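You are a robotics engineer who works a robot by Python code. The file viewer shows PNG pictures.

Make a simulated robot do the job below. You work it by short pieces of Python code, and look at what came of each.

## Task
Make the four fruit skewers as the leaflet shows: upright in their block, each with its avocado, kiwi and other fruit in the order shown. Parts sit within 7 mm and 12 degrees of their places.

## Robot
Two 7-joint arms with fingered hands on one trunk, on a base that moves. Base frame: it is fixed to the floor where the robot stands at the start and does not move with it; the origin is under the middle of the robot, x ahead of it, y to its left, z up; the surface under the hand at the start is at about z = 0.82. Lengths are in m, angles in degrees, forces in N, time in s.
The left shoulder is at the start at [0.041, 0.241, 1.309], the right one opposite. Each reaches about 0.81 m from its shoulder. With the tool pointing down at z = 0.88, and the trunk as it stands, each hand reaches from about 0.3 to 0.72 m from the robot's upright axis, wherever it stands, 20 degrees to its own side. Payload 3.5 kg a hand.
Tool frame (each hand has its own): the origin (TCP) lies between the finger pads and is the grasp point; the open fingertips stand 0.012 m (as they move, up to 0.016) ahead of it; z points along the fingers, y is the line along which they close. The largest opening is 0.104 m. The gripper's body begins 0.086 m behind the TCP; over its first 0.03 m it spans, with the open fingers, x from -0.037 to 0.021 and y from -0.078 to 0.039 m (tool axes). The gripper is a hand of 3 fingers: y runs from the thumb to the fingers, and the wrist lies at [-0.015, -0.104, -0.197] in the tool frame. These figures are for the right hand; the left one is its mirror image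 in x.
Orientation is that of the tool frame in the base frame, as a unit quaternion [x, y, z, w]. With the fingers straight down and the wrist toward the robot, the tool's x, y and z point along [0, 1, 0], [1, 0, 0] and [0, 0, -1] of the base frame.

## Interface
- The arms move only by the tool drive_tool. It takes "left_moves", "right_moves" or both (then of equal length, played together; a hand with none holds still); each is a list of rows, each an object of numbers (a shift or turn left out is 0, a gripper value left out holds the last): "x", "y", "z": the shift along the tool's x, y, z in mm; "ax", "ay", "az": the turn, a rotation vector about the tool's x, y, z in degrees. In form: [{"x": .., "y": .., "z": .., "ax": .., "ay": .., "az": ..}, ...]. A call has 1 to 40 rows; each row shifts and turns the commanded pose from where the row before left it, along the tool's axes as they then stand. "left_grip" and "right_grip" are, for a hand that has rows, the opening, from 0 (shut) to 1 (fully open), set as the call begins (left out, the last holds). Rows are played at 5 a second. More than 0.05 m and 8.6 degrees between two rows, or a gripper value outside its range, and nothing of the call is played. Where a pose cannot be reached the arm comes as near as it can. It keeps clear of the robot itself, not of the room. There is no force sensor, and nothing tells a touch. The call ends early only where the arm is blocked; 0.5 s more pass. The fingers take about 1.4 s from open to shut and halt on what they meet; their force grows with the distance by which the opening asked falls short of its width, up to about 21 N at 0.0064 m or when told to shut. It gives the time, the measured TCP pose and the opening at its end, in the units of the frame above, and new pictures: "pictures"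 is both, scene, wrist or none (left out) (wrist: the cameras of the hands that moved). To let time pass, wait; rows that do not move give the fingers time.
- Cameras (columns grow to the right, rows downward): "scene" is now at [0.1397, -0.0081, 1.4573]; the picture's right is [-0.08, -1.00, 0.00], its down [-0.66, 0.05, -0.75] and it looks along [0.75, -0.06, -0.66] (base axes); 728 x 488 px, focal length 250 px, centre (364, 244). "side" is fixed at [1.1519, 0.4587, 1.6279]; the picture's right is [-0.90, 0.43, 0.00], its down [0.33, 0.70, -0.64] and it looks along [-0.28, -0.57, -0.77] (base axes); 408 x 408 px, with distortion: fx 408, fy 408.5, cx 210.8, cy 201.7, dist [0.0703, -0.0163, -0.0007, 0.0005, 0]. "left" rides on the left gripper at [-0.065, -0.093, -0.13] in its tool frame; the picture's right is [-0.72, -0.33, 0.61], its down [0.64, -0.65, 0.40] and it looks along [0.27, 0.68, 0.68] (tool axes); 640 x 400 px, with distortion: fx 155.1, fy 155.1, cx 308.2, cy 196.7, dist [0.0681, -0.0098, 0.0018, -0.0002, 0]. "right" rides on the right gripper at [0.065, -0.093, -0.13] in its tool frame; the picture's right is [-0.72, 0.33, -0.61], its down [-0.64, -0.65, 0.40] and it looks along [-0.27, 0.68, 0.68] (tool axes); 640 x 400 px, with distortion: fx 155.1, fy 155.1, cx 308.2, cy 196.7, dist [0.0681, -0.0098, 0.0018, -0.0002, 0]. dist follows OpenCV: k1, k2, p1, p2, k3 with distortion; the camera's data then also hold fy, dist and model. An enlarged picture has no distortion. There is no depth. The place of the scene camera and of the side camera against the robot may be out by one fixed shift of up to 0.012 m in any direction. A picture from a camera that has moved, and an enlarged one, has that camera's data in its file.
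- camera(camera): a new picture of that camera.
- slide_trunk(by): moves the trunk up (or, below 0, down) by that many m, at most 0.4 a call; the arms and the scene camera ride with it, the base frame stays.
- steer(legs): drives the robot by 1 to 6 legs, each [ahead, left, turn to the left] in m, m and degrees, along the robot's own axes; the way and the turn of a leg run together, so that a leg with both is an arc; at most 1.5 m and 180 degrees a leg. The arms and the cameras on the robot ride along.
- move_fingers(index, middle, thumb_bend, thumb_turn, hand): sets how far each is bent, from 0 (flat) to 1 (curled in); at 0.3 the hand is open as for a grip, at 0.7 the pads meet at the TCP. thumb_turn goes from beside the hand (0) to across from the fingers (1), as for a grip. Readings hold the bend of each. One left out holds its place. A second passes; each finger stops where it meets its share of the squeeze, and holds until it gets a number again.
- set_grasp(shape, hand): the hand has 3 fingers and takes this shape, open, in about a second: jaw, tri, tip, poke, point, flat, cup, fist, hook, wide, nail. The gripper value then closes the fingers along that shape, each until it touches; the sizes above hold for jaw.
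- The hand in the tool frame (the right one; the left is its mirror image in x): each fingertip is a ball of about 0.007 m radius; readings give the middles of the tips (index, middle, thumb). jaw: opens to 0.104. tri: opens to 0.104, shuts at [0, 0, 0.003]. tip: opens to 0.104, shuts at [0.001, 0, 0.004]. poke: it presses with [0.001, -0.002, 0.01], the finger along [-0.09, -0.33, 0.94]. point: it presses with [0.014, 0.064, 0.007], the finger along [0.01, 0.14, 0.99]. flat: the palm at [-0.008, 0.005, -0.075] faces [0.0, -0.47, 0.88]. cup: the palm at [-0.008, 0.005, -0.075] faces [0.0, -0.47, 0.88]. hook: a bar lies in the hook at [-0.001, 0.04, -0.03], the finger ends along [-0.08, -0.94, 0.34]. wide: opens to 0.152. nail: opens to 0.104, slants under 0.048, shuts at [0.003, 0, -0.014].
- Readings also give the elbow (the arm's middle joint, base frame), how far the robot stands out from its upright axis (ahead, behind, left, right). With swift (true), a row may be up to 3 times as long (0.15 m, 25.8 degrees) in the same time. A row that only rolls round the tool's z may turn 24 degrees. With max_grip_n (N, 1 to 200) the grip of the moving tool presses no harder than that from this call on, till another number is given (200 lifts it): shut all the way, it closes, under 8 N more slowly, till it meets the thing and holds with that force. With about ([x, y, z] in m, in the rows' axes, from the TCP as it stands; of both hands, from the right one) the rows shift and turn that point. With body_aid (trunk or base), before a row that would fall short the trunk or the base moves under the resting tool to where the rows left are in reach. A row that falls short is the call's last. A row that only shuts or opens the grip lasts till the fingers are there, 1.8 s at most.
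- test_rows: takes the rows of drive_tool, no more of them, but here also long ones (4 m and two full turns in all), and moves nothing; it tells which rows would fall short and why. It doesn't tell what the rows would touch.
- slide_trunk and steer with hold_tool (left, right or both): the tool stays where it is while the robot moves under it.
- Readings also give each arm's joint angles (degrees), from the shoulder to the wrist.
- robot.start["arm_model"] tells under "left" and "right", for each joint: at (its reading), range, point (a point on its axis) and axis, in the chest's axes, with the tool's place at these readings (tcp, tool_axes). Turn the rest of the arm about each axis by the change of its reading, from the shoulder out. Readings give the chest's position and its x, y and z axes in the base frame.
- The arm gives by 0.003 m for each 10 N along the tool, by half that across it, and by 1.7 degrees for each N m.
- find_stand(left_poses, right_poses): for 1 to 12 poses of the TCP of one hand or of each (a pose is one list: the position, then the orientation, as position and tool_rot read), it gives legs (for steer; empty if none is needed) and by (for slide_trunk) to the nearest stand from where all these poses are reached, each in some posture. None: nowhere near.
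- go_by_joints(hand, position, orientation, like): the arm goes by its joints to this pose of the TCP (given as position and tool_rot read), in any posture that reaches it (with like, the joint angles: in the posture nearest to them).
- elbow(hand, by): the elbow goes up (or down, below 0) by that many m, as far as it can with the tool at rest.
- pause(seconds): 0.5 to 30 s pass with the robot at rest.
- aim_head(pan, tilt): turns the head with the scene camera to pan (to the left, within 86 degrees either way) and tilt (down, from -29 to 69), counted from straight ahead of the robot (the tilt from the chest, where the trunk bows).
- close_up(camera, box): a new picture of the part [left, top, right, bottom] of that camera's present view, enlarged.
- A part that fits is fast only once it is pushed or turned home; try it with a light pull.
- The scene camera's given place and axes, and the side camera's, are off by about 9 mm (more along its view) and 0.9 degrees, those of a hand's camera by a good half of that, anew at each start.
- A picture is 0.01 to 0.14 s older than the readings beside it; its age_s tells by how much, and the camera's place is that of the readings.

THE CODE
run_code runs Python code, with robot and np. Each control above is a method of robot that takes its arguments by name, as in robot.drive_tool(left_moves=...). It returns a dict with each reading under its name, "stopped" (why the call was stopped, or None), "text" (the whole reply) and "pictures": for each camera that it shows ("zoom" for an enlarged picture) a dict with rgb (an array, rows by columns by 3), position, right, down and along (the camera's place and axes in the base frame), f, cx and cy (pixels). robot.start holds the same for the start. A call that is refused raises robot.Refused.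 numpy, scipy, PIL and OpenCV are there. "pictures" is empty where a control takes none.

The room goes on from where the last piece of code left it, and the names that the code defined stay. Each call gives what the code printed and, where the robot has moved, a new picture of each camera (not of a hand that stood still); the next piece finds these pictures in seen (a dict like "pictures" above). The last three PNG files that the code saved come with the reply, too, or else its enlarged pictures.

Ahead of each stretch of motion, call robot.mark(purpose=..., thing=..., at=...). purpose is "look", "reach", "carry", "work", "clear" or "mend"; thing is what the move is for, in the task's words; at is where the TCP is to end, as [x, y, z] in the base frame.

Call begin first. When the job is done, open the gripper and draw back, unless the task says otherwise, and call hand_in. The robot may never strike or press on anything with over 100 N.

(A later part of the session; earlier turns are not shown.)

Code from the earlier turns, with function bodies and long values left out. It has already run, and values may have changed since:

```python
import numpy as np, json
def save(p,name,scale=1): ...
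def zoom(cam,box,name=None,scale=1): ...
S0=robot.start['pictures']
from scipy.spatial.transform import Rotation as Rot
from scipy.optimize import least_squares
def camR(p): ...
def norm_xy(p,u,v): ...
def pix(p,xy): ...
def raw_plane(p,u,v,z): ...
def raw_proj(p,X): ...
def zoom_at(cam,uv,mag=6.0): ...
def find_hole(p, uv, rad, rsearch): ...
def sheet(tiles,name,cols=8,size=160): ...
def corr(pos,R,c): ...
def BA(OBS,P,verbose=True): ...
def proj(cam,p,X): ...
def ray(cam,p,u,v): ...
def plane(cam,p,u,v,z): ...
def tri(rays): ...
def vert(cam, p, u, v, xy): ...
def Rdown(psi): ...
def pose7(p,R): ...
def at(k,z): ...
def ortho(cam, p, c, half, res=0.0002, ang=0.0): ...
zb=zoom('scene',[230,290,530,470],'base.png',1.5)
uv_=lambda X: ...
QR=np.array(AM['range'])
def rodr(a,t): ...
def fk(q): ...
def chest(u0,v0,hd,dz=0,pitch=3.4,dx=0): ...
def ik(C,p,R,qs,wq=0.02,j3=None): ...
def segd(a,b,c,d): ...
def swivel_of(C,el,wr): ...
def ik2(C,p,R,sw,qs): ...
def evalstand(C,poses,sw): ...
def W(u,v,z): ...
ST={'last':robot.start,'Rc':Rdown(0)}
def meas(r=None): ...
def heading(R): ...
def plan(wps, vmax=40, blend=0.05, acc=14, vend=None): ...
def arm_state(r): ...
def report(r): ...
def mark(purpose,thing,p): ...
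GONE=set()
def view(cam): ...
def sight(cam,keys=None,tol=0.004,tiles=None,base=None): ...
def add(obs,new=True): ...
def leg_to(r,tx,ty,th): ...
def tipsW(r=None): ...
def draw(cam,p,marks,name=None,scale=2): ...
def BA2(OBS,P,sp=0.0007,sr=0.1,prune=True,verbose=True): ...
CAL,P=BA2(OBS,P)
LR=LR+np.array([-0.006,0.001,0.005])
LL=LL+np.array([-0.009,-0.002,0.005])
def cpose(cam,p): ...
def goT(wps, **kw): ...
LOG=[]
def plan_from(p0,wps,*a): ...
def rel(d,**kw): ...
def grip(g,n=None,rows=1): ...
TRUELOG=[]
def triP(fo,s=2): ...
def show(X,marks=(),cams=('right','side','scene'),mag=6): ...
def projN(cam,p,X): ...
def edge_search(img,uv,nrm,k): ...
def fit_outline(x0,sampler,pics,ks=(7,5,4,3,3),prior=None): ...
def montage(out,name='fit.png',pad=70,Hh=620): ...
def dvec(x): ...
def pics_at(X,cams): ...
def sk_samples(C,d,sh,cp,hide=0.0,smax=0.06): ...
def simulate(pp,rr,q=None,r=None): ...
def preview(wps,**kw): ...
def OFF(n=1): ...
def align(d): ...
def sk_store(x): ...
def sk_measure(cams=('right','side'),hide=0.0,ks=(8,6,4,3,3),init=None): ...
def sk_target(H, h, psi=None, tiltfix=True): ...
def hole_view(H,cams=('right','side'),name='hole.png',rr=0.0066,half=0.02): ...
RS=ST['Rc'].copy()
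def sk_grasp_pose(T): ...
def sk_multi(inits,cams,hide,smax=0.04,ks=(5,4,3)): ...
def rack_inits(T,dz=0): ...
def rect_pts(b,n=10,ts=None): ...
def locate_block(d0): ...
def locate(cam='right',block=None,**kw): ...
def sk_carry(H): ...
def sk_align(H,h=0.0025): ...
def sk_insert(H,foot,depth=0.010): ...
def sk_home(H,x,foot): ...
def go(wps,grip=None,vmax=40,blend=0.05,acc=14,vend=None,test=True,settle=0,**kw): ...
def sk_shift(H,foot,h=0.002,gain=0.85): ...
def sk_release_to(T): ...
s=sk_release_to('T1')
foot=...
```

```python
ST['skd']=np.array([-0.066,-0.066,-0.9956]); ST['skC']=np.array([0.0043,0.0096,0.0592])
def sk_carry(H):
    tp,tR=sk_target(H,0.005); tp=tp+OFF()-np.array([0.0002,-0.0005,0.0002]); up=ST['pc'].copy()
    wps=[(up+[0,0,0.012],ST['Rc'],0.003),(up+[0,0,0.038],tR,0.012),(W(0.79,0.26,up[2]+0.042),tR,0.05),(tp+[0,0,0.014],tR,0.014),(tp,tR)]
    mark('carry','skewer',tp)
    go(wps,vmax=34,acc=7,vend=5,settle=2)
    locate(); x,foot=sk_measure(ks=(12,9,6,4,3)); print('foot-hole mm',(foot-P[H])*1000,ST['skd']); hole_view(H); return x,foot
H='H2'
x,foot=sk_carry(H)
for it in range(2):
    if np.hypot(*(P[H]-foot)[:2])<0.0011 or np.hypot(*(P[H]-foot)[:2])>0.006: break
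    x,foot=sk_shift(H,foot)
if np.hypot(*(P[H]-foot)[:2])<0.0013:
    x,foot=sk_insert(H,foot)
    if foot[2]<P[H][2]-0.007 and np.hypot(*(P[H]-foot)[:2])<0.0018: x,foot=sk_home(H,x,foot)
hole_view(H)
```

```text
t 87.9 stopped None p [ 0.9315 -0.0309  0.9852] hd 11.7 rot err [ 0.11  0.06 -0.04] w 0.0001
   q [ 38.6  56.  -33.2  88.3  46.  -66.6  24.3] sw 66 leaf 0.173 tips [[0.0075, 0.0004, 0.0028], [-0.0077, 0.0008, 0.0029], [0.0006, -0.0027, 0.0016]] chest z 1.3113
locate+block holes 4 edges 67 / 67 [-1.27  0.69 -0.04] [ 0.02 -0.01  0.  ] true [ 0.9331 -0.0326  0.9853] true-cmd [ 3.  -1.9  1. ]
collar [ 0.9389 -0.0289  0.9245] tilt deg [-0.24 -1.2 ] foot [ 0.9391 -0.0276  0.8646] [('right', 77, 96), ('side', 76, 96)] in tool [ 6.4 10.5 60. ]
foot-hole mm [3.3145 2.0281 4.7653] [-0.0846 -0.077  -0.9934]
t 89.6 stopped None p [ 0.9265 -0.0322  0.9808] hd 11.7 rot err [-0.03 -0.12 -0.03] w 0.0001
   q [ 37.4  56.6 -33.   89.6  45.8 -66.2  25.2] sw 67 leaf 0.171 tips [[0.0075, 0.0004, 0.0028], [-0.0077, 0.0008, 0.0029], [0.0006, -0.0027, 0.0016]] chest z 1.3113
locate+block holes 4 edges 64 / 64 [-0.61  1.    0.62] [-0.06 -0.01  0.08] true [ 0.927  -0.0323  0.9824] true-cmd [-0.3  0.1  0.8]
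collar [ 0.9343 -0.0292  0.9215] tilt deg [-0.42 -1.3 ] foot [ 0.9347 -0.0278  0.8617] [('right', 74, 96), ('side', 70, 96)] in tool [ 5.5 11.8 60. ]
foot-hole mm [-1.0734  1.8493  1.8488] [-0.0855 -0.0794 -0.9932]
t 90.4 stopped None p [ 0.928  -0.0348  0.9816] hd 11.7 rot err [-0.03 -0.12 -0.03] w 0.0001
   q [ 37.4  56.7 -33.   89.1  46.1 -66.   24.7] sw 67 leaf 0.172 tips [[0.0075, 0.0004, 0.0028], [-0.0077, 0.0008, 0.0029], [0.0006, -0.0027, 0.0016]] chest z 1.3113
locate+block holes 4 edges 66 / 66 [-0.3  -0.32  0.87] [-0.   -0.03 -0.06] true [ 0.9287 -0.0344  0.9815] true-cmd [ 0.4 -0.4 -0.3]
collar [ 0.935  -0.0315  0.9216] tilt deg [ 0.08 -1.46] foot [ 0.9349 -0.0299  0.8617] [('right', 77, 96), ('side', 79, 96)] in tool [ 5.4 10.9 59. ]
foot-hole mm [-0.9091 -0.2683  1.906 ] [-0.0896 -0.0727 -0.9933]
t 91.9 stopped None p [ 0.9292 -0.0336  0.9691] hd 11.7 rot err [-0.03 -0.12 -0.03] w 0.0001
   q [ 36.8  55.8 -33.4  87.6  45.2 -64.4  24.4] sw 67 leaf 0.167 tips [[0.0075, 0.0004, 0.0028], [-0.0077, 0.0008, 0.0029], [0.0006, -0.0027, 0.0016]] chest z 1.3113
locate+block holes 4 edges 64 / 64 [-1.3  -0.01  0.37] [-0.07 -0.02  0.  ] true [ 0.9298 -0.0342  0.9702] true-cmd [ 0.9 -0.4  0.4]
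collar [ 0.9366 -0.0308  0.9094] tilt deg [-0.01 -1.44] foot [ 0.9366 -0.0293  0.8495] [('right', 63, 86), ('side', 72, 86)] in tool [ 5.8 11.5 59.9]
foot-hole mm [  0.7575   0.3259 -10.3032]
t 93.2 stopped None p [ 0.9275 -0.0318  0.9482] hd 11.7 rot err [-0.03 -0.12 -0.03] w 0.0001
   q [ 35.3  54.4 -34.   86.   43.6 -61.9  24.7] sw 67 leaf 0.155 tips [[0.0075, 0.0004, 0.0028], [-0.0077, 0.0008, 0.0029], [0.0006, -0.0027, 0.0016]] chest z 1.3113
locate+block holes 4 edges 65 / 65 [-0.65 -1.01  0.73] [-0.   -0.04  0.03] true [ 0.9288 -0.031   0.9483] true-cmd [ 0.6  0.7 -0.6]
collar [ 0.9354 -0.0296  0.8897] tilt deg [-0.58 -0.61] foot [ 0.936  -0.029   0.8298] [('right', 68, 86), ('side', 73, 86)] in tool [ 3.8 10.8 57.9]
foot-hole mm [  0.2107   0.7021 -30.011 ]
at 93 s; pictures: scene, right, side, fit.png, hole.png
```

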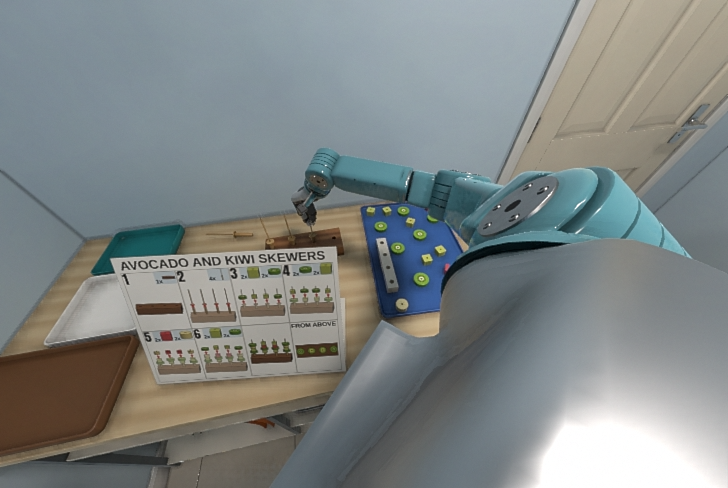

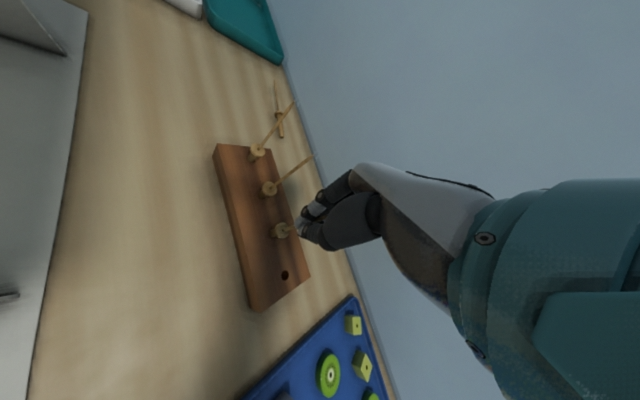

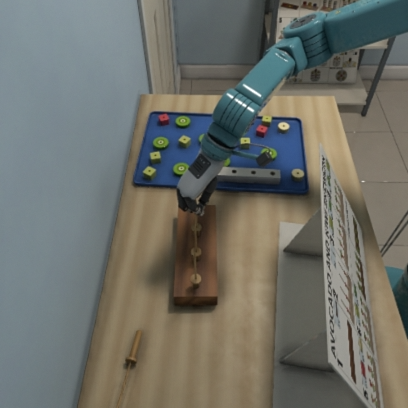

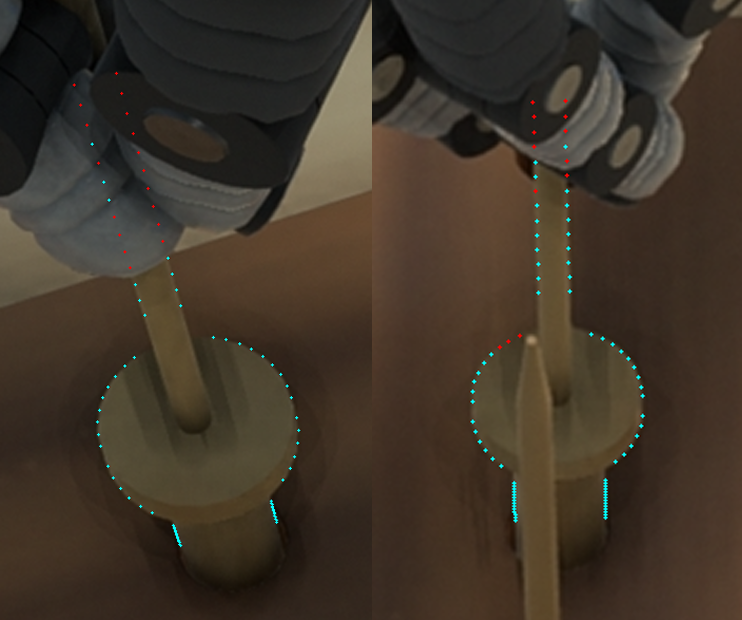

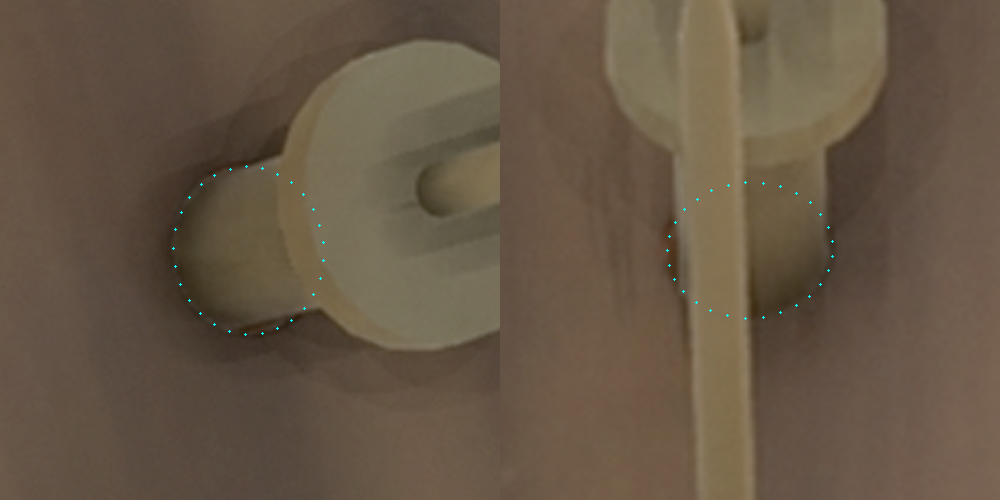

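```python
GONE.add('H2')
lv=view('left'); sv=view('scene')
print('pedal',uv_(tri([ray('left',S0['left'],344,360),ray('left',lv,390,372)])[0]))
for q in [(352,256),(347,290),(340,330)]: print('wall foot',uv_(plane('left',lv,*q,0)))
a=zoom('left',[330,200,640,400],'left.png',2)
for q in [(750,598),(765,605),(228,343)]: print('leg',uv_(plane('scene',zb,q[0]/1.5,q[1]/1.5,0)))
sd=np.array([1.1584,0.1608,0.8315])-np.array([1.1254,0.1118,0.8265]); sd/=np.linalg.norm(sd)
pics={c:zoom_at(c,proj(c,view(c),[1.155,0.157,0.83]),6) for c in ('side','right')}
def lie(x): return np.array([np.cos(x[3]*10)*np.cos(x[4]*10),np.sin(x[3]*10)*np.cos(x[4]*10),np.sin(x[4]*10)])
def lie_samples(x,cp,c):
    C=x[:3]; d=lie(x); w=cp-C; w=w-d*(w@d); w/=np.linalg.norm(w); s=np.cross(d,w); X=[];T=[]; fr=(cp-C)@d>0
    for sg in(1,-1):
        for t in np.linspace(-0.055,-0.016,16): X.append(C+d*t+sg*s*0.006); T.append(d)
        for t in np.linspace(0.015,0.08,16): X.append(C+d*t+sg*s*0.00195); T.append(d)
        for a in np.radians(np.linspace(45,85,5)):
            X.append(C-d*(0.0035 if fr else 0)+0.011*(w*np.cos(a)+sg*s*np.sin(a))); T.append(-w*np.sin(a)+sg*s*np.cos(a))
            X.append(C-d*(0 if fr else 0.0035)+0.011*(-w*np.cos(a)+sg*s*np.sin(a))); T.append(w*np.sin(a)+sg*s*np.cos(a))
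    return np.array(X),np.array(T)
locate('scene',verbose=False); pics['scene']=zoom_at('scene',proj('scene',sv,[1.155,0.157,0.83]),6); pics.pop('right')
XL,out=fit_outline([1.1594,0.1623,0.8318,np.radians(55.5)/10,np.radians(4.9)/10],lie_samples,pics,ks=(5,4,3)); montage(out); print(XL[:3],np.degrees(XL[3:]*10),[(o[0],o[3],o[4]) for o in out])
```

```text
pedal [-0.167   0.8854  0.0157]
wall foot [0.2945 1.2034 0.    ]
wall foot [0.0666 1.1907 0.    ]
wall foot [-0.1653  1.187   0.    ]
leg [ 0.4684 -0.1316  0.    ]
leg [ 0.469  -0.1503  0.    ]
leg [0.4569 0.6542 0.    ]
[1.1594 0.1614 0.8311] [56.9275  5.9916] [('side', np.int64(50), 84), ('scene', np.int64(67), 84)]
at 93 s; pictures: left.png
```

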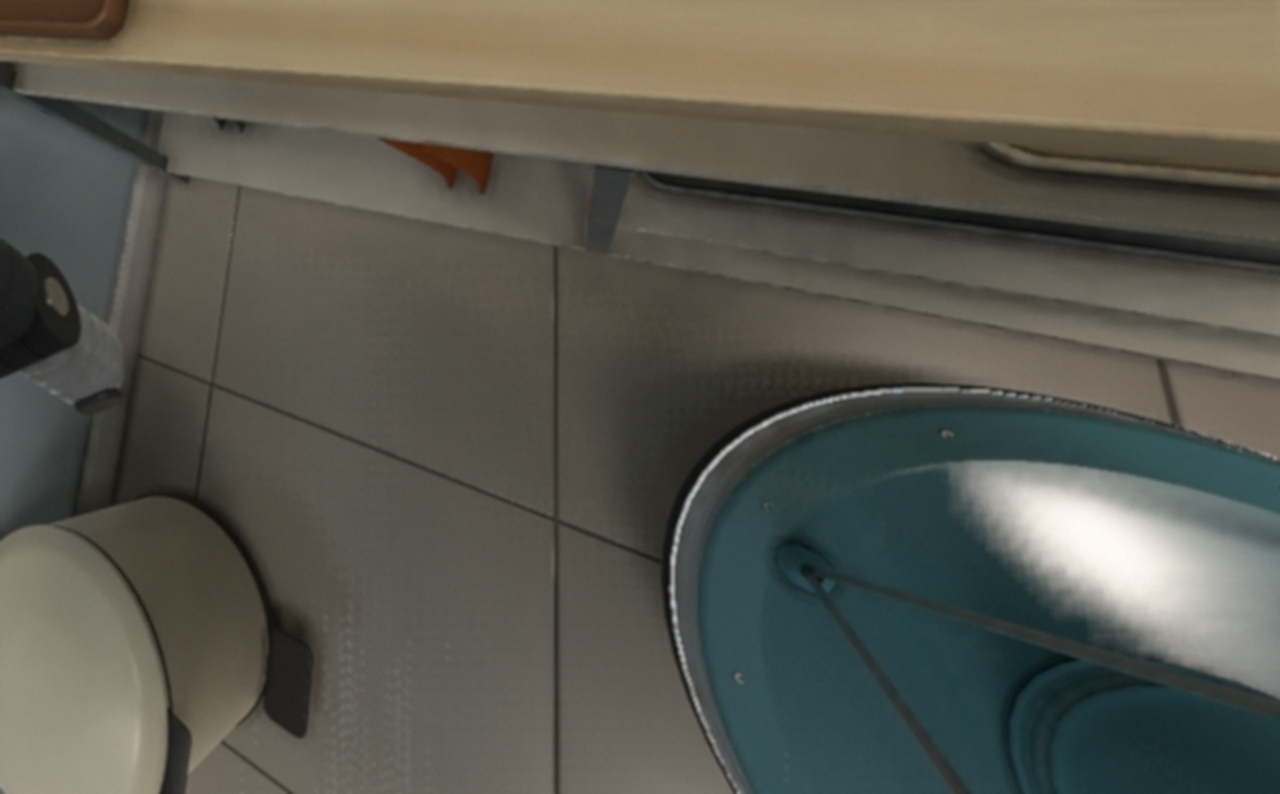

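```python
print('leg (left cam)',uv_(plane('left',a,598/2,250/2,0)))
sL=lie(XL); CL=XL[:3]; hL=np.degrees(XL[3]*10)
def Rlie(beta):
    R=Rdown(hL-90); return R@Rot.from_euler('y',-beta,degrees=True).as_matrix()
print(Rlie(10), Rlie(10).T@sL)
def Rup(alpha,hd):
    # tool z at heading hd, alpha below level ; x up
    return Rdown(hd-90)@Rot.from_euler('y',90-alpha,degrees=True).as_matrix()
print(Rup(15,61))
gL=CL-sL*0.0215
poses=[('pick',gL,Rlie(10)),('pickhi',gL+[0,0,0.08],Rlie(10)),('ins',at('H1',0.886),Rup(15,61)),('ins2',at('H1',0.886),Rup(15,50)),('inshi',at('H1',0.95),Rup(15,61))]
for st in [(0.18,0.47,40,0),(0.18,0.53,40,0),(0.18,0.53,40,-0.04)]:
    for sw in (50,90):
        print(st,sw); evalstand(chest(*st),poses,sw)
```

```text
leg (left cam) [0.4515 0.6178 0.    ]
[[ 0.5374  0.838  -0.0948]
 [ 0.8253 -0.5457 -0.1455]
 [-0.1736  0.     -0.9848]] [ 0.9613  0.     -0.2755]
[[ 0.1255  0.8746  0.4683]
 [ 0.2264 -0.4848  0.8448]
 [ 0.9659  0.     -0.2588]]
(0.18, 0.47, 40, 0) 50
shoulder [0.4177 0.4229 1.3098]
pick   err   0.0 q [ 45.  35. -24.  27.   5. -58.  65.] sw 50 d 0.577 elbow [0.64 0.54 1.14] leaf 0.063
pickhi err   0.0 q [ 38.  43. -17.  54.   8. -77.  62.] sw 50 d 0.543 elbow [0.66 0.49 1.14] leaf 0.076
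ins    err   0.0 q [-11.  28.  11.  80. -42. -91. -19.] sw 50 d 0.482 elbow [0.54 0.34 1.05] leaf 0.006
ins2   err   0.1 q [ -9.  30.  11.  80. -34. -94. -22.] sw 50 d 0.482 elbow [0.55 0.34 1.05] leaf 0.004
inshi  err   0.0 q [-18.  27.  16.  95. -49. -92. -20.] sw 50 d 0.434 elbow [0.52 0.3  1.05] leaf 0.005
(0.18, 0.47, 40, 0) 90
shoulder [0.4177 0.4229 1.3098]
pick   err   0.0 q [ 54.  42. -68.  27.  38. -54.  76.] sw 90 d 0.577 elbow [0.66 0.54 1.16] leaf 0.089
pickhi err   0.1 q [ 52.  55. -59.  54.  34. -71.  77.] sw 84 d 0.543 elbow [0.69 0.48 1.19] leaf 0.134
ins    err   0.0 q [-25.  49.  -8.  93. -21. -92.   0.] sw 90 d 0.44 elbow [0.6  0.28 1.12] leaf 0.035
ins2   err   0.0 q [-17.  52. -15.  88. -14. -97.   6.] sw 90 d 0.456 elbow [0.62 0.3  1.12] leaf 0.04
inshi  err   0.0 q [-43.  48.  11. 112. -22. -89.  -9.] sw 90 d 0.372 elbow [0.59 0.23 1.15] leaf 0.029
(0.18, 0.53, 40, 0) 50
shoulder [0.4177 0.4829 1.3098]
pick   err   0.0 q [ 26.  41.  -9.  50.   4. -65.  62.] sw 50 d 0.55 elbow [0.64 0.52 1.11] leaf 0.04
pickhi err   0.0 q [ 22.  47.  -3.  68.   8. -80.  59.] sw 50 d 0.514 elbow [0.65 0.49 1.12] leaf 0.06
ins    err   0.0 q [-12.  26.  19.  74. -46. -89. -17.] sw 50 d 0.498 elbow [0.53 0.39 1.05] leaf 0.046
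ins2   err   0.1 q [ -9.  30.  19.  73. -33. -94. -26.] sw 50 d 0.501 elbow [0.56 0.4  1.05] leaf 0.044
inshi  err   0.0 q [-25.  22.  29. 101. -42. -85. -34.] sw 50 d 0.415 elbow [0.5  0.34 1.06] leaf 0.034
(0.18, 0.53, 40, 0) 90
shoulder [0.4177 0.4829 1.3098]
pick   err   0.1 q [ 37.  54. -51.  50.  30. -60.  80.] sw 87 d 0.55 elbow [0.68 0.52 1.16] leaf 0.098
pickhi err   0.0 q [ 35.  64. -43.  68.  32. -73.  78.] sw 85 d 0.514 elbow [0.7  0.48 1.19] leaf 0.134
ins    err   0.0 q [-33.  49.   7.  93.  -3. -89. -20.] sw 90 d 0.44 elbow [0.6  0.31 1.14] leaf 0.036
ins2   err   0.0 q [-22.  49.  -6.  83. -11. -97.   3.] sw 90 d 0.473 elbow [0.61 0.35 1.12] leaf 0.029
inshi  err   0.1 q [-50.  46.  32. 112.   8. -87. -39.] sw 86 d 0.372 elbow [0.58 0.27 1.17] leaf 0.062
(0.18, 0.53, 40, -0.04) 50
shoulder [0.4177 0.4829 1.2698]
pick   err   0.0 q [ 23.  44.  -5.  60.   6. -73.  61.] sw 50 d 0.531 elbow [0.65 0.5  1.07] leaf 0.019
pickhi err   0.0 q [ 22.  49.  -1.  74.  10. -86.  57.] sw 50 d 0.499 elbow [0.66 0.49 1.09] leaf 0.04
ins    err   0.0 q [-27.  21.  36. 106. -22. -82. -57.] sw 50 d 0.397 elbow [0.49 0.33 1.02] leaf 0.016
ins2   err   0.0 q [ -12.   31.   22.   82.  -33. -100.  -30.] sw 50 d 0.477 elbow [0.56 0.38 1.02] leaf 0.025
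inshi  err   0.0 q [-20.  29.  27.  99. -41. -99. -35.] sw 50 d 0.422 elbow [0.53 0.35 1.02] leaf 0.013
(0.18, 0.53, 40, -0.04) 90
shoulder [0.4177 0.4829 1.2698]
pick   err   0.0 q [ 37.  60. -49.  60.  32. -67.  80.] sw 88 d 0.531 elbow [0.69 0.49 1.14] leaf 0.085
pickhi err   0.1 q [ 35.  67. -40.  74.  34. -78.  76.] sw 84 d 0.499 elbow [0.7  0.47 1.17] leaf 0.111
ins    err   0.1 q [-48.  41.  35. 110.  13. -82. -53.] sw 81 d 0.382 elbow [0.56 0.26 1.12] leaf 0.028
ins2   err   0.0 q [ -29.   50.    1.   92.  -18. -101.    4.] sw 90 d 0.444 elbow [0.6  0.33 1.09] leaf 0.024
inshi  err   0.0 q [ -46.   49.   20.  112.  -15. -100.  -11.] sw 90 d 0.374 elbow [0.59 0.28 1.13] leaf 0.028
at 93 s; pictures: none, as the robot has not moved
```

```python
def ik2(C,p,R,sw,qs):
    pc=C[1].T@(p-C[0]); Rc=C[1].T@R
    def f(q):
        a,b,pts=fk(q)
        return np.r_[(a-pc)*1000,Rot.from_matrix(b@Rc.T).as_rotvec()*300,0.05*(swivel_of(C,C[0]+C[1]@pts[3],C[0]+C[1]@pts[5])-sw)]
    best=None
    for q_ in (qs,np.array([0,40,20,50,-30,-40,100.]),np.array([0,40,20,50,30,-40,-100.])):
        s=least_squares(f,np.clip(q_,QR[:,0]+1,QR[:,1]-1),bounds=(QR[:,0],QR[:,1]),max_nfev=60)
        if best is None or s.cost<best.cost: best=s
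        if best.cost<0.05: break
    s=best; a,b,pts=fk(s.x); el,wr=C[0]+C[1]@pts[3],C[0]+C[1]@pts[5]
    return s.x,np.linalg.norm(s.fun[:6]),el,wr
for st in [(0.18,0.50,40,0),(0.15,0.33,18,0),(0.18,0.2,40,-0.03)]:
    for sw in (40,90):
        print(st,sw); evalstand(chest(*st),poses if st[1]>0.4 else poses[2:],sw)
```

```text
(0.18, 0.5, 40, 0) 40
shoulder [0.4177 0.4529 1.3098]
pick   err   0.0 q [ 34.  36.  -6.  41.  -3. -63.  60.] sw 40 d 0.563 elbow [0.63 0.53 1.11] leaf 0.037
pickhi err   0.0 q [ 29.  41.  -1.  62.   1. -79.  55.] sw 40 d 0.527 elbow [0.65 0.5  1.12] leaf 0.049
ins    err   0.0 q [-21.  29.  81.  31. 116. -77. -37.] sw 40 d 0.574 elbow [0.54 0.3  1.08] leaf 0.072
ins2   err   0.0 q [-22.  15.  82.  54. 117. -63. -28.] sw 40 d 0.544 elbow [0.48 0.31 1.05] leaf 0.085
inshi  err   0.0 q [-26.  20.  84.  59. 113. -72. -18.] sw 40 d 0.533 elbow [0.49 0.28 1.07] leaf 0.102
(0.18, 0.5, 40, 0) 90
shoulder [0.4177 0.4529 1.3098]
pick   err   0.0 q [ 46.  50. -62.  41.  34. -58.  80.] sw 90 d 0.563 elbow [0.67 0.52 1.16] leaf 0.099
pickhi err   0.0 q [ 47.  61. -58.  62.  36. -71.  80.] sw 89 d 0.527 elbow [0.7  0.48 1.2 ] leaf 0.142
ins    err   0.0 q [-33.  34.  43.  31. 164. -69. -47.] sw 86 d 0.574 elbow [0.55 0.27 1.11] leaf 0.099
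ins2   err   0.0 q [-41.  25.  43.  54.  -5.  50. 129.] sw 90 d 0.544 elbow [0.49 0.24 1.11] leaf 0.133
inshi  err   0.0 q [-48.  28.  51.  59. 164. -56. -38.] sw 89 d 0.533 elbow [0.5  0.22 1.14] leaf 0.154
(0.15, 0.33, 18, 0) 40
shoulder [0.3528 0.1973 1.3098]
ins    err   0.0 q [  5.  29.  17.  54. 129. -37. -30.] sw 40 d 0.543 elbow [0.49 0.12 1.05] leaf 0.222
ins2   err   0.0 q [ -1.  25.  16.  66. 136. -20. -33.] sw 40 d 0.519 elbow [0.46 0.11 1.04] leaf 0.209
inshi  err   0.0 q [ -2.  30.  22.  73. 111. -32.  -6.] sw 40 d 0.5 elbow [0.47 0.09 1.05] leaf 0.229
(0.15, 0.33, 18, 0) 90
shoulder [0.3528 0.1973 1.3098]
ins    err   0.0 q [  8.  50. -30.  54.  27.  32. 109.] sw 90 d 0.543 elbow [0.54 0.08 1.11] leaf 0.245
ins2   err   0.0 q [  3.  50. -30.  66.  66.  26.  74.] sw 90 d 0.518 elbow [0.53 0.06 1.11] leaf 0.227
inshi  err   0.0 q [ -3.  58. -19.  73.  33.  21. 106.] sw 90 d 0.5 elbow [0.54 0.03 1.14] leaf 0.246
(0.18, 0.2, 40, -0.03) 40
shoulder [0.4177 0.1529 1.2798]
ins    err   0.0 q [-15.  18.  38.  82. 114. -22. -12.] sw 40 d 0.477 elbow [0.49 0.05 1.01] leaf 0.258
ins2   err   0.0 q [-19.  16.  31.  89. -60.   3. 165.] sw 43 d 0.456 elbow [0.48 0.04 1.01] leaf 0.232
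inshi  err   0.0 q [-19.  18.  41.  96.  86. -23.  21.] sw 40 d 0.431 elbow [0.49 0.03 1.01] leaf 0.248
(0.18, 0.2, 40, -0.03) 90
shoulder [0.4177 0.1529 1.2798]
ins    err   0.0 q [-29.  47.   5.  82.  66.  22.  69.] sw 90 d 0.477 elbow [ 0.59 -0.01  1.09] leaf 0.273
ins2   err   0.0 q [-29.  47.   0.  89. 103.  32.  36.] sw 90 d 0.456 elbow [ 0.59 -0.01  1.09] leaf 0.237
inshi  err   0.0 q [-40.  49.  17.  96.  90.  17.  49.] sw 90 d 0.431 elbow [ 0.6  -0.03  1.12] leaf 0.252
at 93 s; pictures: none, as the robot has not moved
```

```python
def simpath(pts,Rs,q,r=None):
    old=ST['Rc']; ST['Rc']=Rs[0]
    try: _,_,pp,rr=plan_from(np.array(pts[0]),[(np.array(p),R) for p,R in zip(pts[1:],Rs[1:])],34,0.05,10,None)
    finally: ST['Rc']=old
    return simulate(pp,rr,q=q,r=r),pp,rr
o,_,_=simpath([[0.7508,-0.1785,0.9623],W(0.805,0.29,1.0),[0.9815,0.0851,0.9852]],[RS]*3,[18.7,106.1,-60.3,114.3,47.3,-19.5,55.3]); print(o[-1])
o,_,_=simpath([[0.6658,-0.1291,0.9598],W(0.79,0.26,1.0),[0.9315,-0.0309,0.9852]],[RS]*3,[37.5,110.6,-86.6,135.3,9.7,-30.1,86.5]); print(o[-1])
o,_,_=simpath([[0.9949,0.0844,0.9964],W(0.80,0.30,1.03),[0.7598,-0.1763,1.0146]],[Rdown(12)]*3,[50.3,34.2,-33.1,72.8,32.1,-67.8,22.6]); print(o[-1])
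mid=QR.mean(1); hr=(QR[:,1]-QR[:,0])/2
C,q,_,_=arm_state(ST['last'])
for nm,p,R in [('H4',[0.9815,0.0851,0.9852],RS),('H2',[0.9315,-0.0309,0.9852],RS),('T3',[0.7598,-0.1763,1.0146],Rdown(12))]:
    L=[]; qq=np.array([20,50,20,90,30,-70,0.])
    for sw in range(30,160,15):
        qq,e,el,wr=ik2(C,np.array(p),R,sw,qq); z_=(qq-mid)/hr; L.append((sw,round(float((z_**2).sum()),2),round(float(np.abs(z_).max()),2)))
    print(nm,L)
```

```text
(array([ 55.0194,  37.183 , -43.806 ,  71.2222,  38.9889, -68.7514,  26.8768]), np.float64(56.86355872563269), np.float64(0.12115043053275965))
(array([ 41.2231,  58.6526, -38.3107,  88.0612,  50.0153, -63.6432,  25.9615]), np.float64(70.4915929466016), np.float64(0.17985779717840397))
(array([-41.3224,  52.7446,  47.7816, 118.7966,  62.127 , -62.4015,   6.217 ]), np.float64(70.03367615273514), np.float64(0.2697458448944841))
H4 [(30, 0.68, 0.67), (45, 0.62, 0.63), (60, 0.62, 0.59), (75, 0.68, 0.53), (90, 0.83, 0.59), (105, 1.07, 0.73), (120, 1.37, 0.86), (135, 1.7, 0.97), (150, 1.78, 1.0)]
H2 [(30, 0.74, 0.71), (45, 0.63, 0.66), (60, 0.56, 0.6), (75, 0.55, 0.53), (90, 0.69, 0.5), (105, 1.04, 0.73), (120, 1.47, 0.92), (135, 1.67, 1.0), (150, 1.67, 1.0)]
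T3 [(30, 1.66, 0.8), (45, 1.57, 0.71), (60, 1.55, 0.71), (75, 1.64, 0.84), (90, 1.9, 1.0), (105, 1.9, 1.0), (120, 1.9, 1.0), (135, 1.9, 1.0), (150, 1.9, 1.0)]
at 93 s; pictures: none, as the robot has not moved
```

```python
RL=Rlie(8); hold=W(0.87,0.50,1.085)
wps=[(np.r_[ST['pc'][:2],1.03],ST['Rc'],0.02),(hold,RL)]
preview(wps)
mark('clear','skewer',hold); grip(0.25)
mark('mend','fallen skewer',hold)
go(wps,vmax=34,acc=12)
locate()
b=W(0.178,0.50,0); leg=leg_to(ST['last'],b[0],b[1],40); print(leg)
C,q,el,wr=arm_state(ST['last']); print('elbow',uv_(el))
# posture on the way, with the tool at rest
for t in (0.33,0.66,1.0):
    Ct=chest(0.149+(0.178-0.149)*t,0.331+(0.5-0.331)*t,18+22*t)
    rr_={'chest position':Ct[0],'chest axes':Ct[1].T,'right_joint angles':q}
    o=simulate([hold,hold],[RL,RL],q=q,r=rr_); q=o[-1][0]; print(q.round(0),round(o[-1][1]),round(o[-1][2],3))
```

```text
end q [ 68.  32. -42.  64.  17. -98.  57.] sw 50 min leaf 0.150 limit margin 17
t 94.4 stopped None p [ 0.9274 -0.0318  0.948 ] hd 11.7 rot err [-0.03 -0.12 -0.03] w 0.026
   q [ 35.3  54.4 -34.   86.   43.6 -61.9  24.7] sw 67 leaf 0.155 tips [[0.0088, 0.0198, 0.0039], [-0.0093, 0.0199, 0.004], [-0.0003, -0.0214, 0.0024]] chest z 1.3113
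t 97.4 stopped None p [1.0027 0.0159 1.0829] hd -33.1 rot err [-0.16 -0.13 -0.03] w 0.0264
   q [ 67.   31.2 -40.8  64.5  15.6 -97.7  57.1] sw 50 leaf 0.148 tips [[0.0088, 0.0198, 0.0039], [-0.0093, 0.0199, 0.004], [-0.0003, -0.0214, 0.0024]] chest z 1.3113
locate+block holes 11 edges 72 / 72 [ 0.52 -1.04  0.07] [-0.05 -0.04  0.03] true [1.0025 0.0148 1.0842] true-cmd [-0.8 -0.7 -0.8]
[0.16, 0.066, 22.0]
elbow [0.6289 0.2863 1.2106]
[  51.   53.  -30.   88.   24. -104.   61.] 57 0.15
[ 14.  82. -10. 104.  45. -94.  76.] 83 0.208
[ 444. 1083. -631.  116. -239.  785.  128.] -81 0.181
at 97 s; pictures: scene, right, side, 1473_zoom.png, 1474_zoom.png, 1475_zoom.png
```

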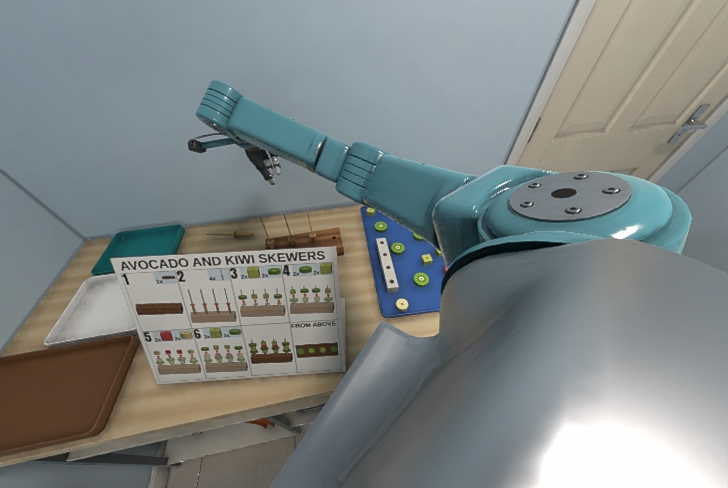

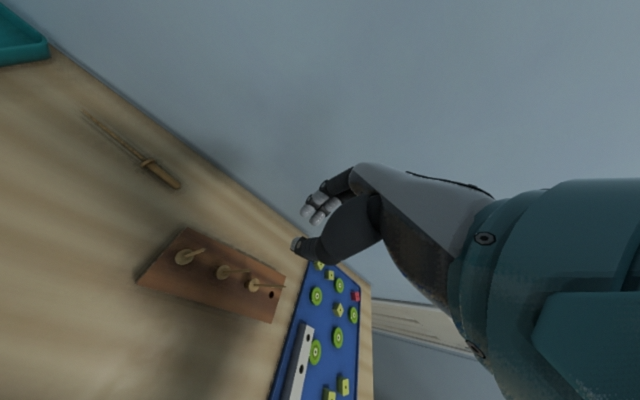

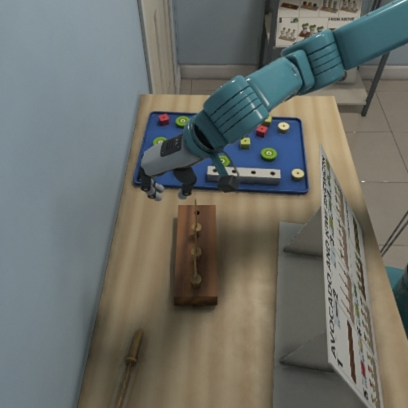

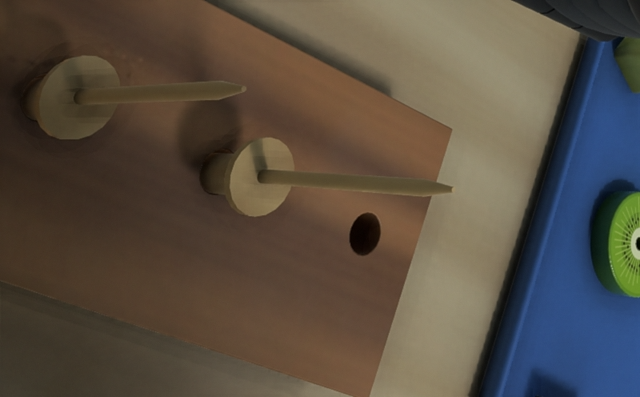

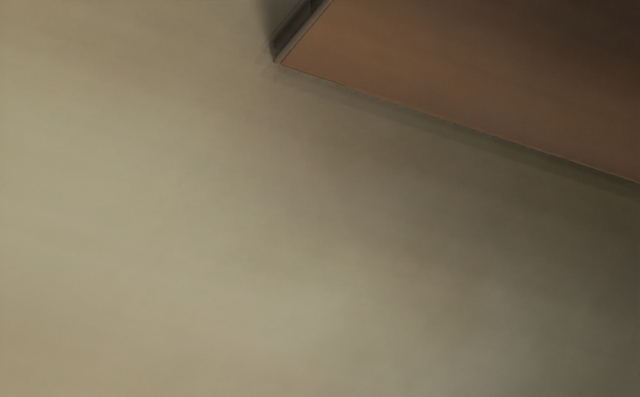

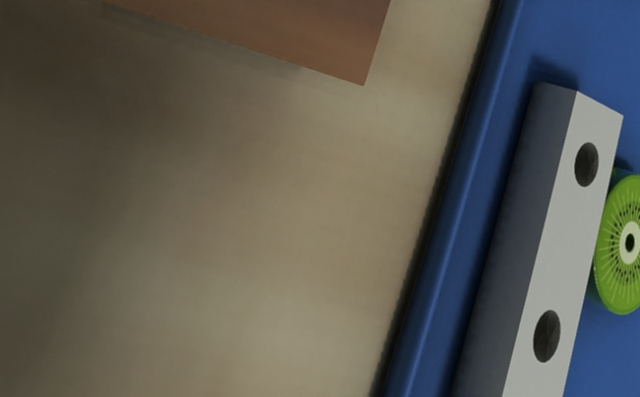

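```python
bA=W(0.162,0.41,0); legA=leg_to(ST['last'],bA[0],bA[1],27.5)
mark('mend','fallen skewer',W(0.845,0.69,1.085))
r=robot.steer(legs=[legA]); report(r); print(r['robot x, y, heading'],uv_(meas()[0]))
legB=leg_to(r,b[0],b[1],40); print(legA,legB)
r=robot.steer(legs=[legB],hold_tool='right'); report(r); print(r['robot x, y, heading'],uv_(np.r_[r['robot x, y, heading'][:2],0]),uv_(meas()[0]))
print(r['text'][-300:])
```

```text
t 99.1 stopped None p [1.0755 0.199  1.0837] hd -23.5 rot err [-0.05 -0.33  9.61] w 0.0264
   q [ 66.9  31.2 -40.7  64.6  15.6 -97.6  57.1] sw 49 leaf 0.132 tips [[0.0088, 0.0198, 0.0039], [-0.0093, 0.0199, 0.004], [-0.0003, -0.0214, 0.0024]] chest z 1.3106
[0.3449, 0.2803, 28.1] [0.8442 0.6955 1.0837]
[0.07, 0.039, 9.5] [0.084, 0.029, 11.9]
t 101.9 stopped None p [1.0795 0.1993 1.0841] hd -23.6 rot err [ 0.05 -0.29  9.45] w 0.0264
   q [  32.8   67.4  -19.2  102.4   33.7 -103.8   69.7] sw 67 leaf 0.167 tips [[0.0088, 0.0198, 0.0039], [-0.0093, 0.0199, 0.004], [-0.0003, -0.0214, 0.0024]] chest z 1.3119
[0.4044, 0.3514, 39.8] [0.1833 0.5034 0.    ] [0.8475 0.6977 1.0841]
2145]
trunk travel left (down, up): [-0.405, 0.349]
robot x, y, heading: [0.4044, 0.3514, 39.8]
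stands out: [0.487, 0.24, 0.362, 0.608]
chest position: [0.4162, 0.3657, 1.3119]
chest axes: [[0.7705, 0.6347, -0.0586], [-0.6358, 0.7719, -0.0001], [0.0452, 0.0374, 0.9983]]
head pan, tilt: [-55.0, 47.1]
at 102 s; pictures: scene, right, left, side
```

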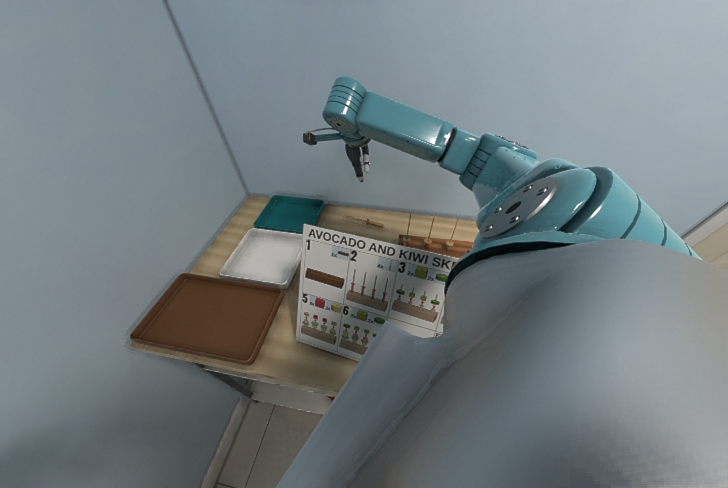

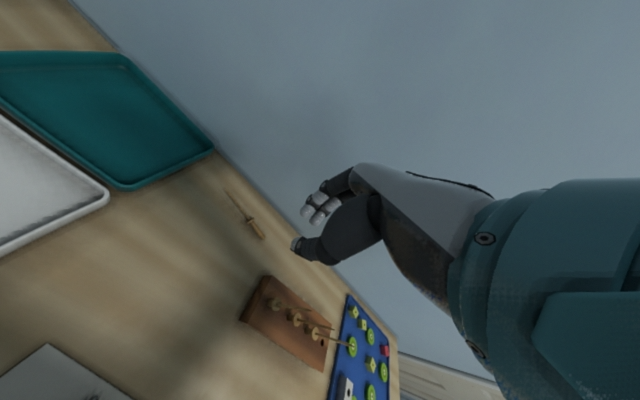

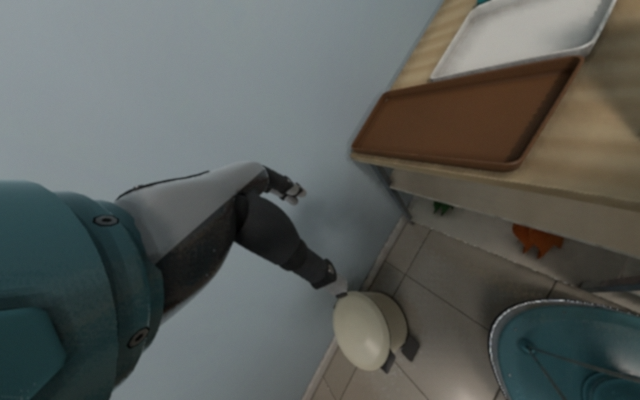

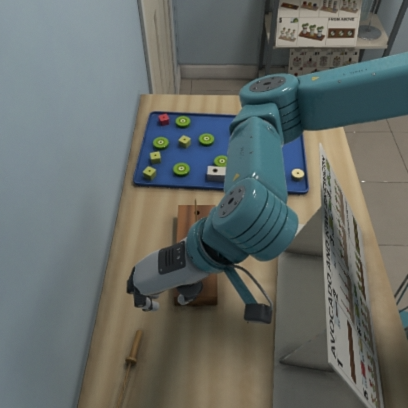

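```python
def reanchor():
    ST['pc'],ST['Rc']=meas(); p,R=locate(); ST['pc']=p-np.array([0.0003,-0.0003,0.0005]); ST['Rc']=R; TRUELOG.append((ST['pc'].copy(),R,p,R))
reanchor()
gL=CL-sL*0.0242
# fingertip centres are at z=+5.5 mm in the tool frame; index at x=+8
tcpL=gL+np.array([0,0,-0.0019])-RL@np.array([-0.0005,-0.0005,0.0055]); print(tcpL, 'index centre z',(tcpL+RL@np.array([0.008,0.015,0.0055]))[2])
wps=[(tcpL+[0,0,0.10],RL,0.05),(tcpL,RL)]
C,q,el,wr=arm_state(ST['last']); p,R=ST['true']
for sw in (67,85,100,115):
    qq,e,el2,_=ik2(C,p,R,sw,q); print(sw,qq.round(0),'elbow up',(el2-el)[2].round(3)); o=preview(wps,q=qq)
```

```text
locate right 5 [ 0.01 -0.3  -0.03] [ 0.02 -0.    0.06] max 0.19
   true [1.0799 0.199  1.0845] true-cmd [ 0.4 -0.3  0.4] rot [-0.    0.08  0.04]
[1.1473 0.142  0.832 ] index centre z 0.8254881191798094
67 [  33.   67.  -19.  102.   33. -104.   69.] elbow up -0.001
end q [ 35.  45. -29.  45.  15. -62.  71.] sw 64 min leaf 0.068 limit margin 12
85 [ 57.  77. -53. 102.  45. -95.  80.] elbow up 0.057
end q [ 45.  51. -61.  45.  34. -58.  82.] sw 91 min leaf 0.104 limit margin 21
100 [ 88.  80. -89. 102.  50. -90.  84.] elbow up 0.088
end q [ 60.  53. -98.  45.  53. -51.  91.] sw 117 min leaf 0.131 limit margin 26
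115 [ 108.   79. -112.  102.   53.  -87.   87.] elbow up 0.106
end q [  69.   51. -119.   45.   64.  -45.   95.] sw 132 min leaf 0.138 limit margin 27
at 102 s; pictures: 1486_zoom.png, 1487_zoom.png, 1488_zoom.png
```

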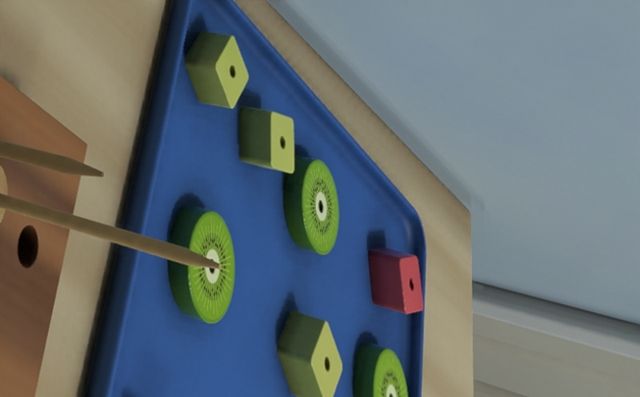

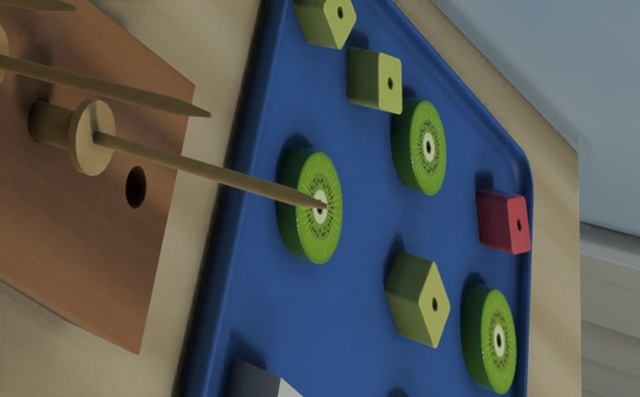

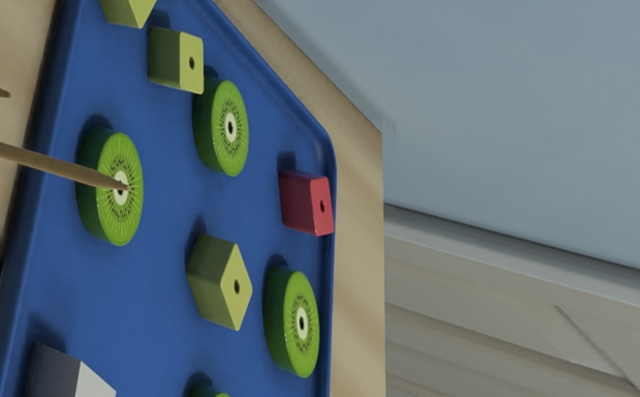

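```python
def simw(wps,q,p0,R0,verbose=True):
    old=ST['Rc']; ST['Rc']=R0
    try: rows,_,pp,rr=plan_from(np.array(p0),wps,36,0.05,10,None)
    finally: ST['Rc']=old
    o=simulate(pp,rr,q=q)
    if verbose:
        for i in list(range(0,len(o),3))+[len(o)-1]: print(i,uv_(pp[i+1]).round(2),o[i][0].round(0),round(o[i][1]),round(o[i][2],3))
    return o
qpick=[45,51,-61,45,34,-58,82]
for hd in (52,):
    Ri=Rup(13,hd)
    Rmid=RL@Rot.from_rotvec(Rot.from_matrix(RL.T@Ri).as_rotvec()*0.55).as_matrix()
    wps=[(tcpL+[0,0,0.19],RL,0.06),(W(0.88,0.40,1.05),Rmid,0.06),(W(0.85,0.33,0.98),Ri,0.03),(at('H1',0.905),Ri)]
    o=simw(wps,qpick,tcpL,RL)
```

```text
0 [0.93 0.68 0.84] [ 45.  53. -61.  47.  34. -59.  82.] 90 0.109
3 [0.93 0.68 0.92] [ 48.  63. -59.  65.  37. -71.  81.] 90 0.149
6 [0.93 0.66 1.02] [ 51.  76. -55.  82.  44. -80.  80.] 90 0.191
9 [0.91 0.56 1.03] [ 40. 108. -69. 105.  48. -44. 108.] 122 0.237
12 [0.89 0.46 1.04] [  62.  127. -102.  110.   23.  -15.  130.] 129 0.215
15 [0.87 0.38 1.03] [  91.  142. -123.   98.   15.   12.  127.] 117 0.193
18 [0.86 0.34 0.99] [ 111.  147. -135.   76.   16.   39.  126.] 111 0.188
21 [0.84 0.36 0.92] [ 128.  148. -145.   58.   14.   51.  124.] 107 0.156
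23 [0.84 0.36 0.9 ] [ 132.  149. -148.   55.   13.   52.  123.] 105 0.145
at 102 s; pictures: none, as the robot has not moved
```

```python
def rlerp(a,b,t): return a@Rot.from_rotvec(Rot.from_matrix(a.T@b).as_rotvec()*t).as_matrix()
Ri=Rup(13,52)
for sw in (70,80):
    qp,e,el2,wr2=ik2(C,tcpL,RL,sw,np.array(qpick,float)); print('sw',sw,'leaf at pick',round(segd(el2,wr2,LR,LL),3))
    for nm,wps in [('A',[(tcpL+[0,0,0.18],RL,0.06),(W(0.90,0.36,1.02),rlerp(RL,Ri,0.3),0.06),(W(0.86,0.33,0.96),Ri,0.03),(at('H1',0.905),Ri)]),
                   ('B',[(tcpL+[0,0,0.10],RL,0.05),(W(0.97,0.60,1.0),RL,0.05),(W(0.97,0.33,0.98),rlerp(RL,Ri,0.3),0.06),(W(0.87,0.33,0.94),Ri,0.03),(at('H1',0.905),Ri)])]:
        print(nm); o=simw(wps,qp,tcpL,RL)
```

```text
sw 70 leaf at pick 0.077
A
0 [0.93 0.68 0.84] [ 36.  47. -36.  47.  20. -63.  73.] 70 0.08
3 [0.93 0.68 0.92] [ 34.  57. -33.  65.  25. -75.  73.] 72 0.114
6 [0.93 0.65 1.01] [ 27.  72. -25.  83.  36. -83.  75.] 80 0.165
9 [0.92 0.54 1.02] [  7. 111. -48. 101.  53. -41. 109.] 135 0.239
12 [0.91 0.44 1.02] [ 29. 121. -84. 105.  27. -20. 133.] 148 0.234
15 [0.89 0.36 1.01] [  70.  131. -116.   99.    8.   -2.  136.] 133 0.216
18 [0.88 0.35 0.99] [  97.  141. -129.   86.    6.   18.  131.] 117 0.201
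21 [0.87 0.34 0.97] [ 116.  146. -136.   69.    9.   40.  130.] 107 0.183
24 [0.84 0.35 0.92] [ 131.  149. -143.   56.    8.   52.  127.] 102 0.152
26 [0.84 0.36 0.9 ] [ 134.  150. -144.   55.    8.   52.  125.] 101 0.143
B
0 [0.93 0.68 0.84] [ 36.  47. -36.  47.  20. -63.  73.] 70 0.08
3 [0.94 0.68 0.92] [ 34.  57. -32.  65.  25. -75.  73.] 73 0.115
6 [0.96 0.6  0.99] [ 23.  75. -25.  76.  39. -75.  71.] 86 0.172
9 [0.97 0.5  0.99] [  3. 107. -50.  86.  59. -31.  99.] 141 0.262
12 [0.97 0.39 0.98] [ 33. 111. -93.  82.  34.  -5. 124.] 151 0.258
15 [0.95 0.34 0.97] [  83.  121. -130.   74.   28.   13.  119.] 136 0.228
18 [0.91 0.33 0.96] [ 104.  130. -144.   66.   30.   32.  116.] 128 0.199
21 [0.88 0.33 0.94] [ 123.  136. -155.   51.   30.   54.  121.] 123 0.163
24 [0.84 0.36 0.91] [ 129.  143. -157.   54.   29.   55.  116.] 119 0.147
25 [0.84 0.36 0.9 ] [ 129.  143. -158.   55.   29.   54.  115.] 119 0.146
sw 80 leaf at pick 0.092
A
0 [0.93 0.68 0.84] [ 40.  50. -48.  47.  27. -61.  78.] 80 0.094
3 [0.93 0.68 0.92] [ 40.  60. -45.  65.  31. -73.  77.] 81 0.132
6 [0.93 0.65 1.01] [ 37.  76. -41.  83.  41. -80.  79.] 87 0.183
9 [0.92 0.54 1.02] [ 23. 107. -57. 101.  52. -47. 104.] 127 0.239
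12 [0.91 0.44 1.02] [ 35. 120. -87. 105.  33. -21. 124.] 144 0.234
15 [0.89 0.36 1.01] [  71.  131. -116.   99.   16.   -2.  128.] 133 0.216
18 [0.88 0.35 0.99] [  96.  140. -130.   86.   14.   18.  124.] 120 0.202
21 [0.87 0.34 0.97] [ 114.  144. -139.   69.   17.   41.  125.] 113 0.185
24 [0.84 0.35 0.92] [ 129.  147. -147.   56.   16.   52.  123.] 108 0.153
26 [0.84 0.36 0.9 ] [ 132.  148. -149.   55.   15.   52.  122.] 107 0.145
B
0 [0.93 0.68 0.84] [ 40.  50. -48.  47.  27. -61.  78.] 80 0.094
3 [0.94 0.68 0.92] [ 39.  61. -45.  65.  32. -73.  77.] 82 0.133
6 [0.96 0.6  0.99] [ 33.  79. -41.  76.  44. -72.  75.] 93 0.187
9 [0.97 0.5  0.99] [ 19. 104. -59.  86.  58. -35.  94.] 133 0.255
12 [0.97 0.39 0.98] [ 36. 111. -94.  82.  41.  -6. 116.] 150 0.257
15 [0.95 0.34 0.97] [  80.  120. -130.   74.   36.   14.  112.] 139 0.23
18 [0.91 0.33 0.96] [ 101.  127. -147.   66.   39.   34.  112.] 134 0.202
21 [0.88 0.33 0.94] [ 122.  134. -160.   51.   37.   56.  118.] 129 0.165
24 [0.84 0.36 0.91] [ 128.  140. -162.   54.   37.   56.  113.] 125 0.147
25 [0.84 0.36 0.9 ] [ 128.  141. -163.   55.   36.   56.  112.] 125 0.146
at 102 s; pictures: none, as the robot has not moved
```

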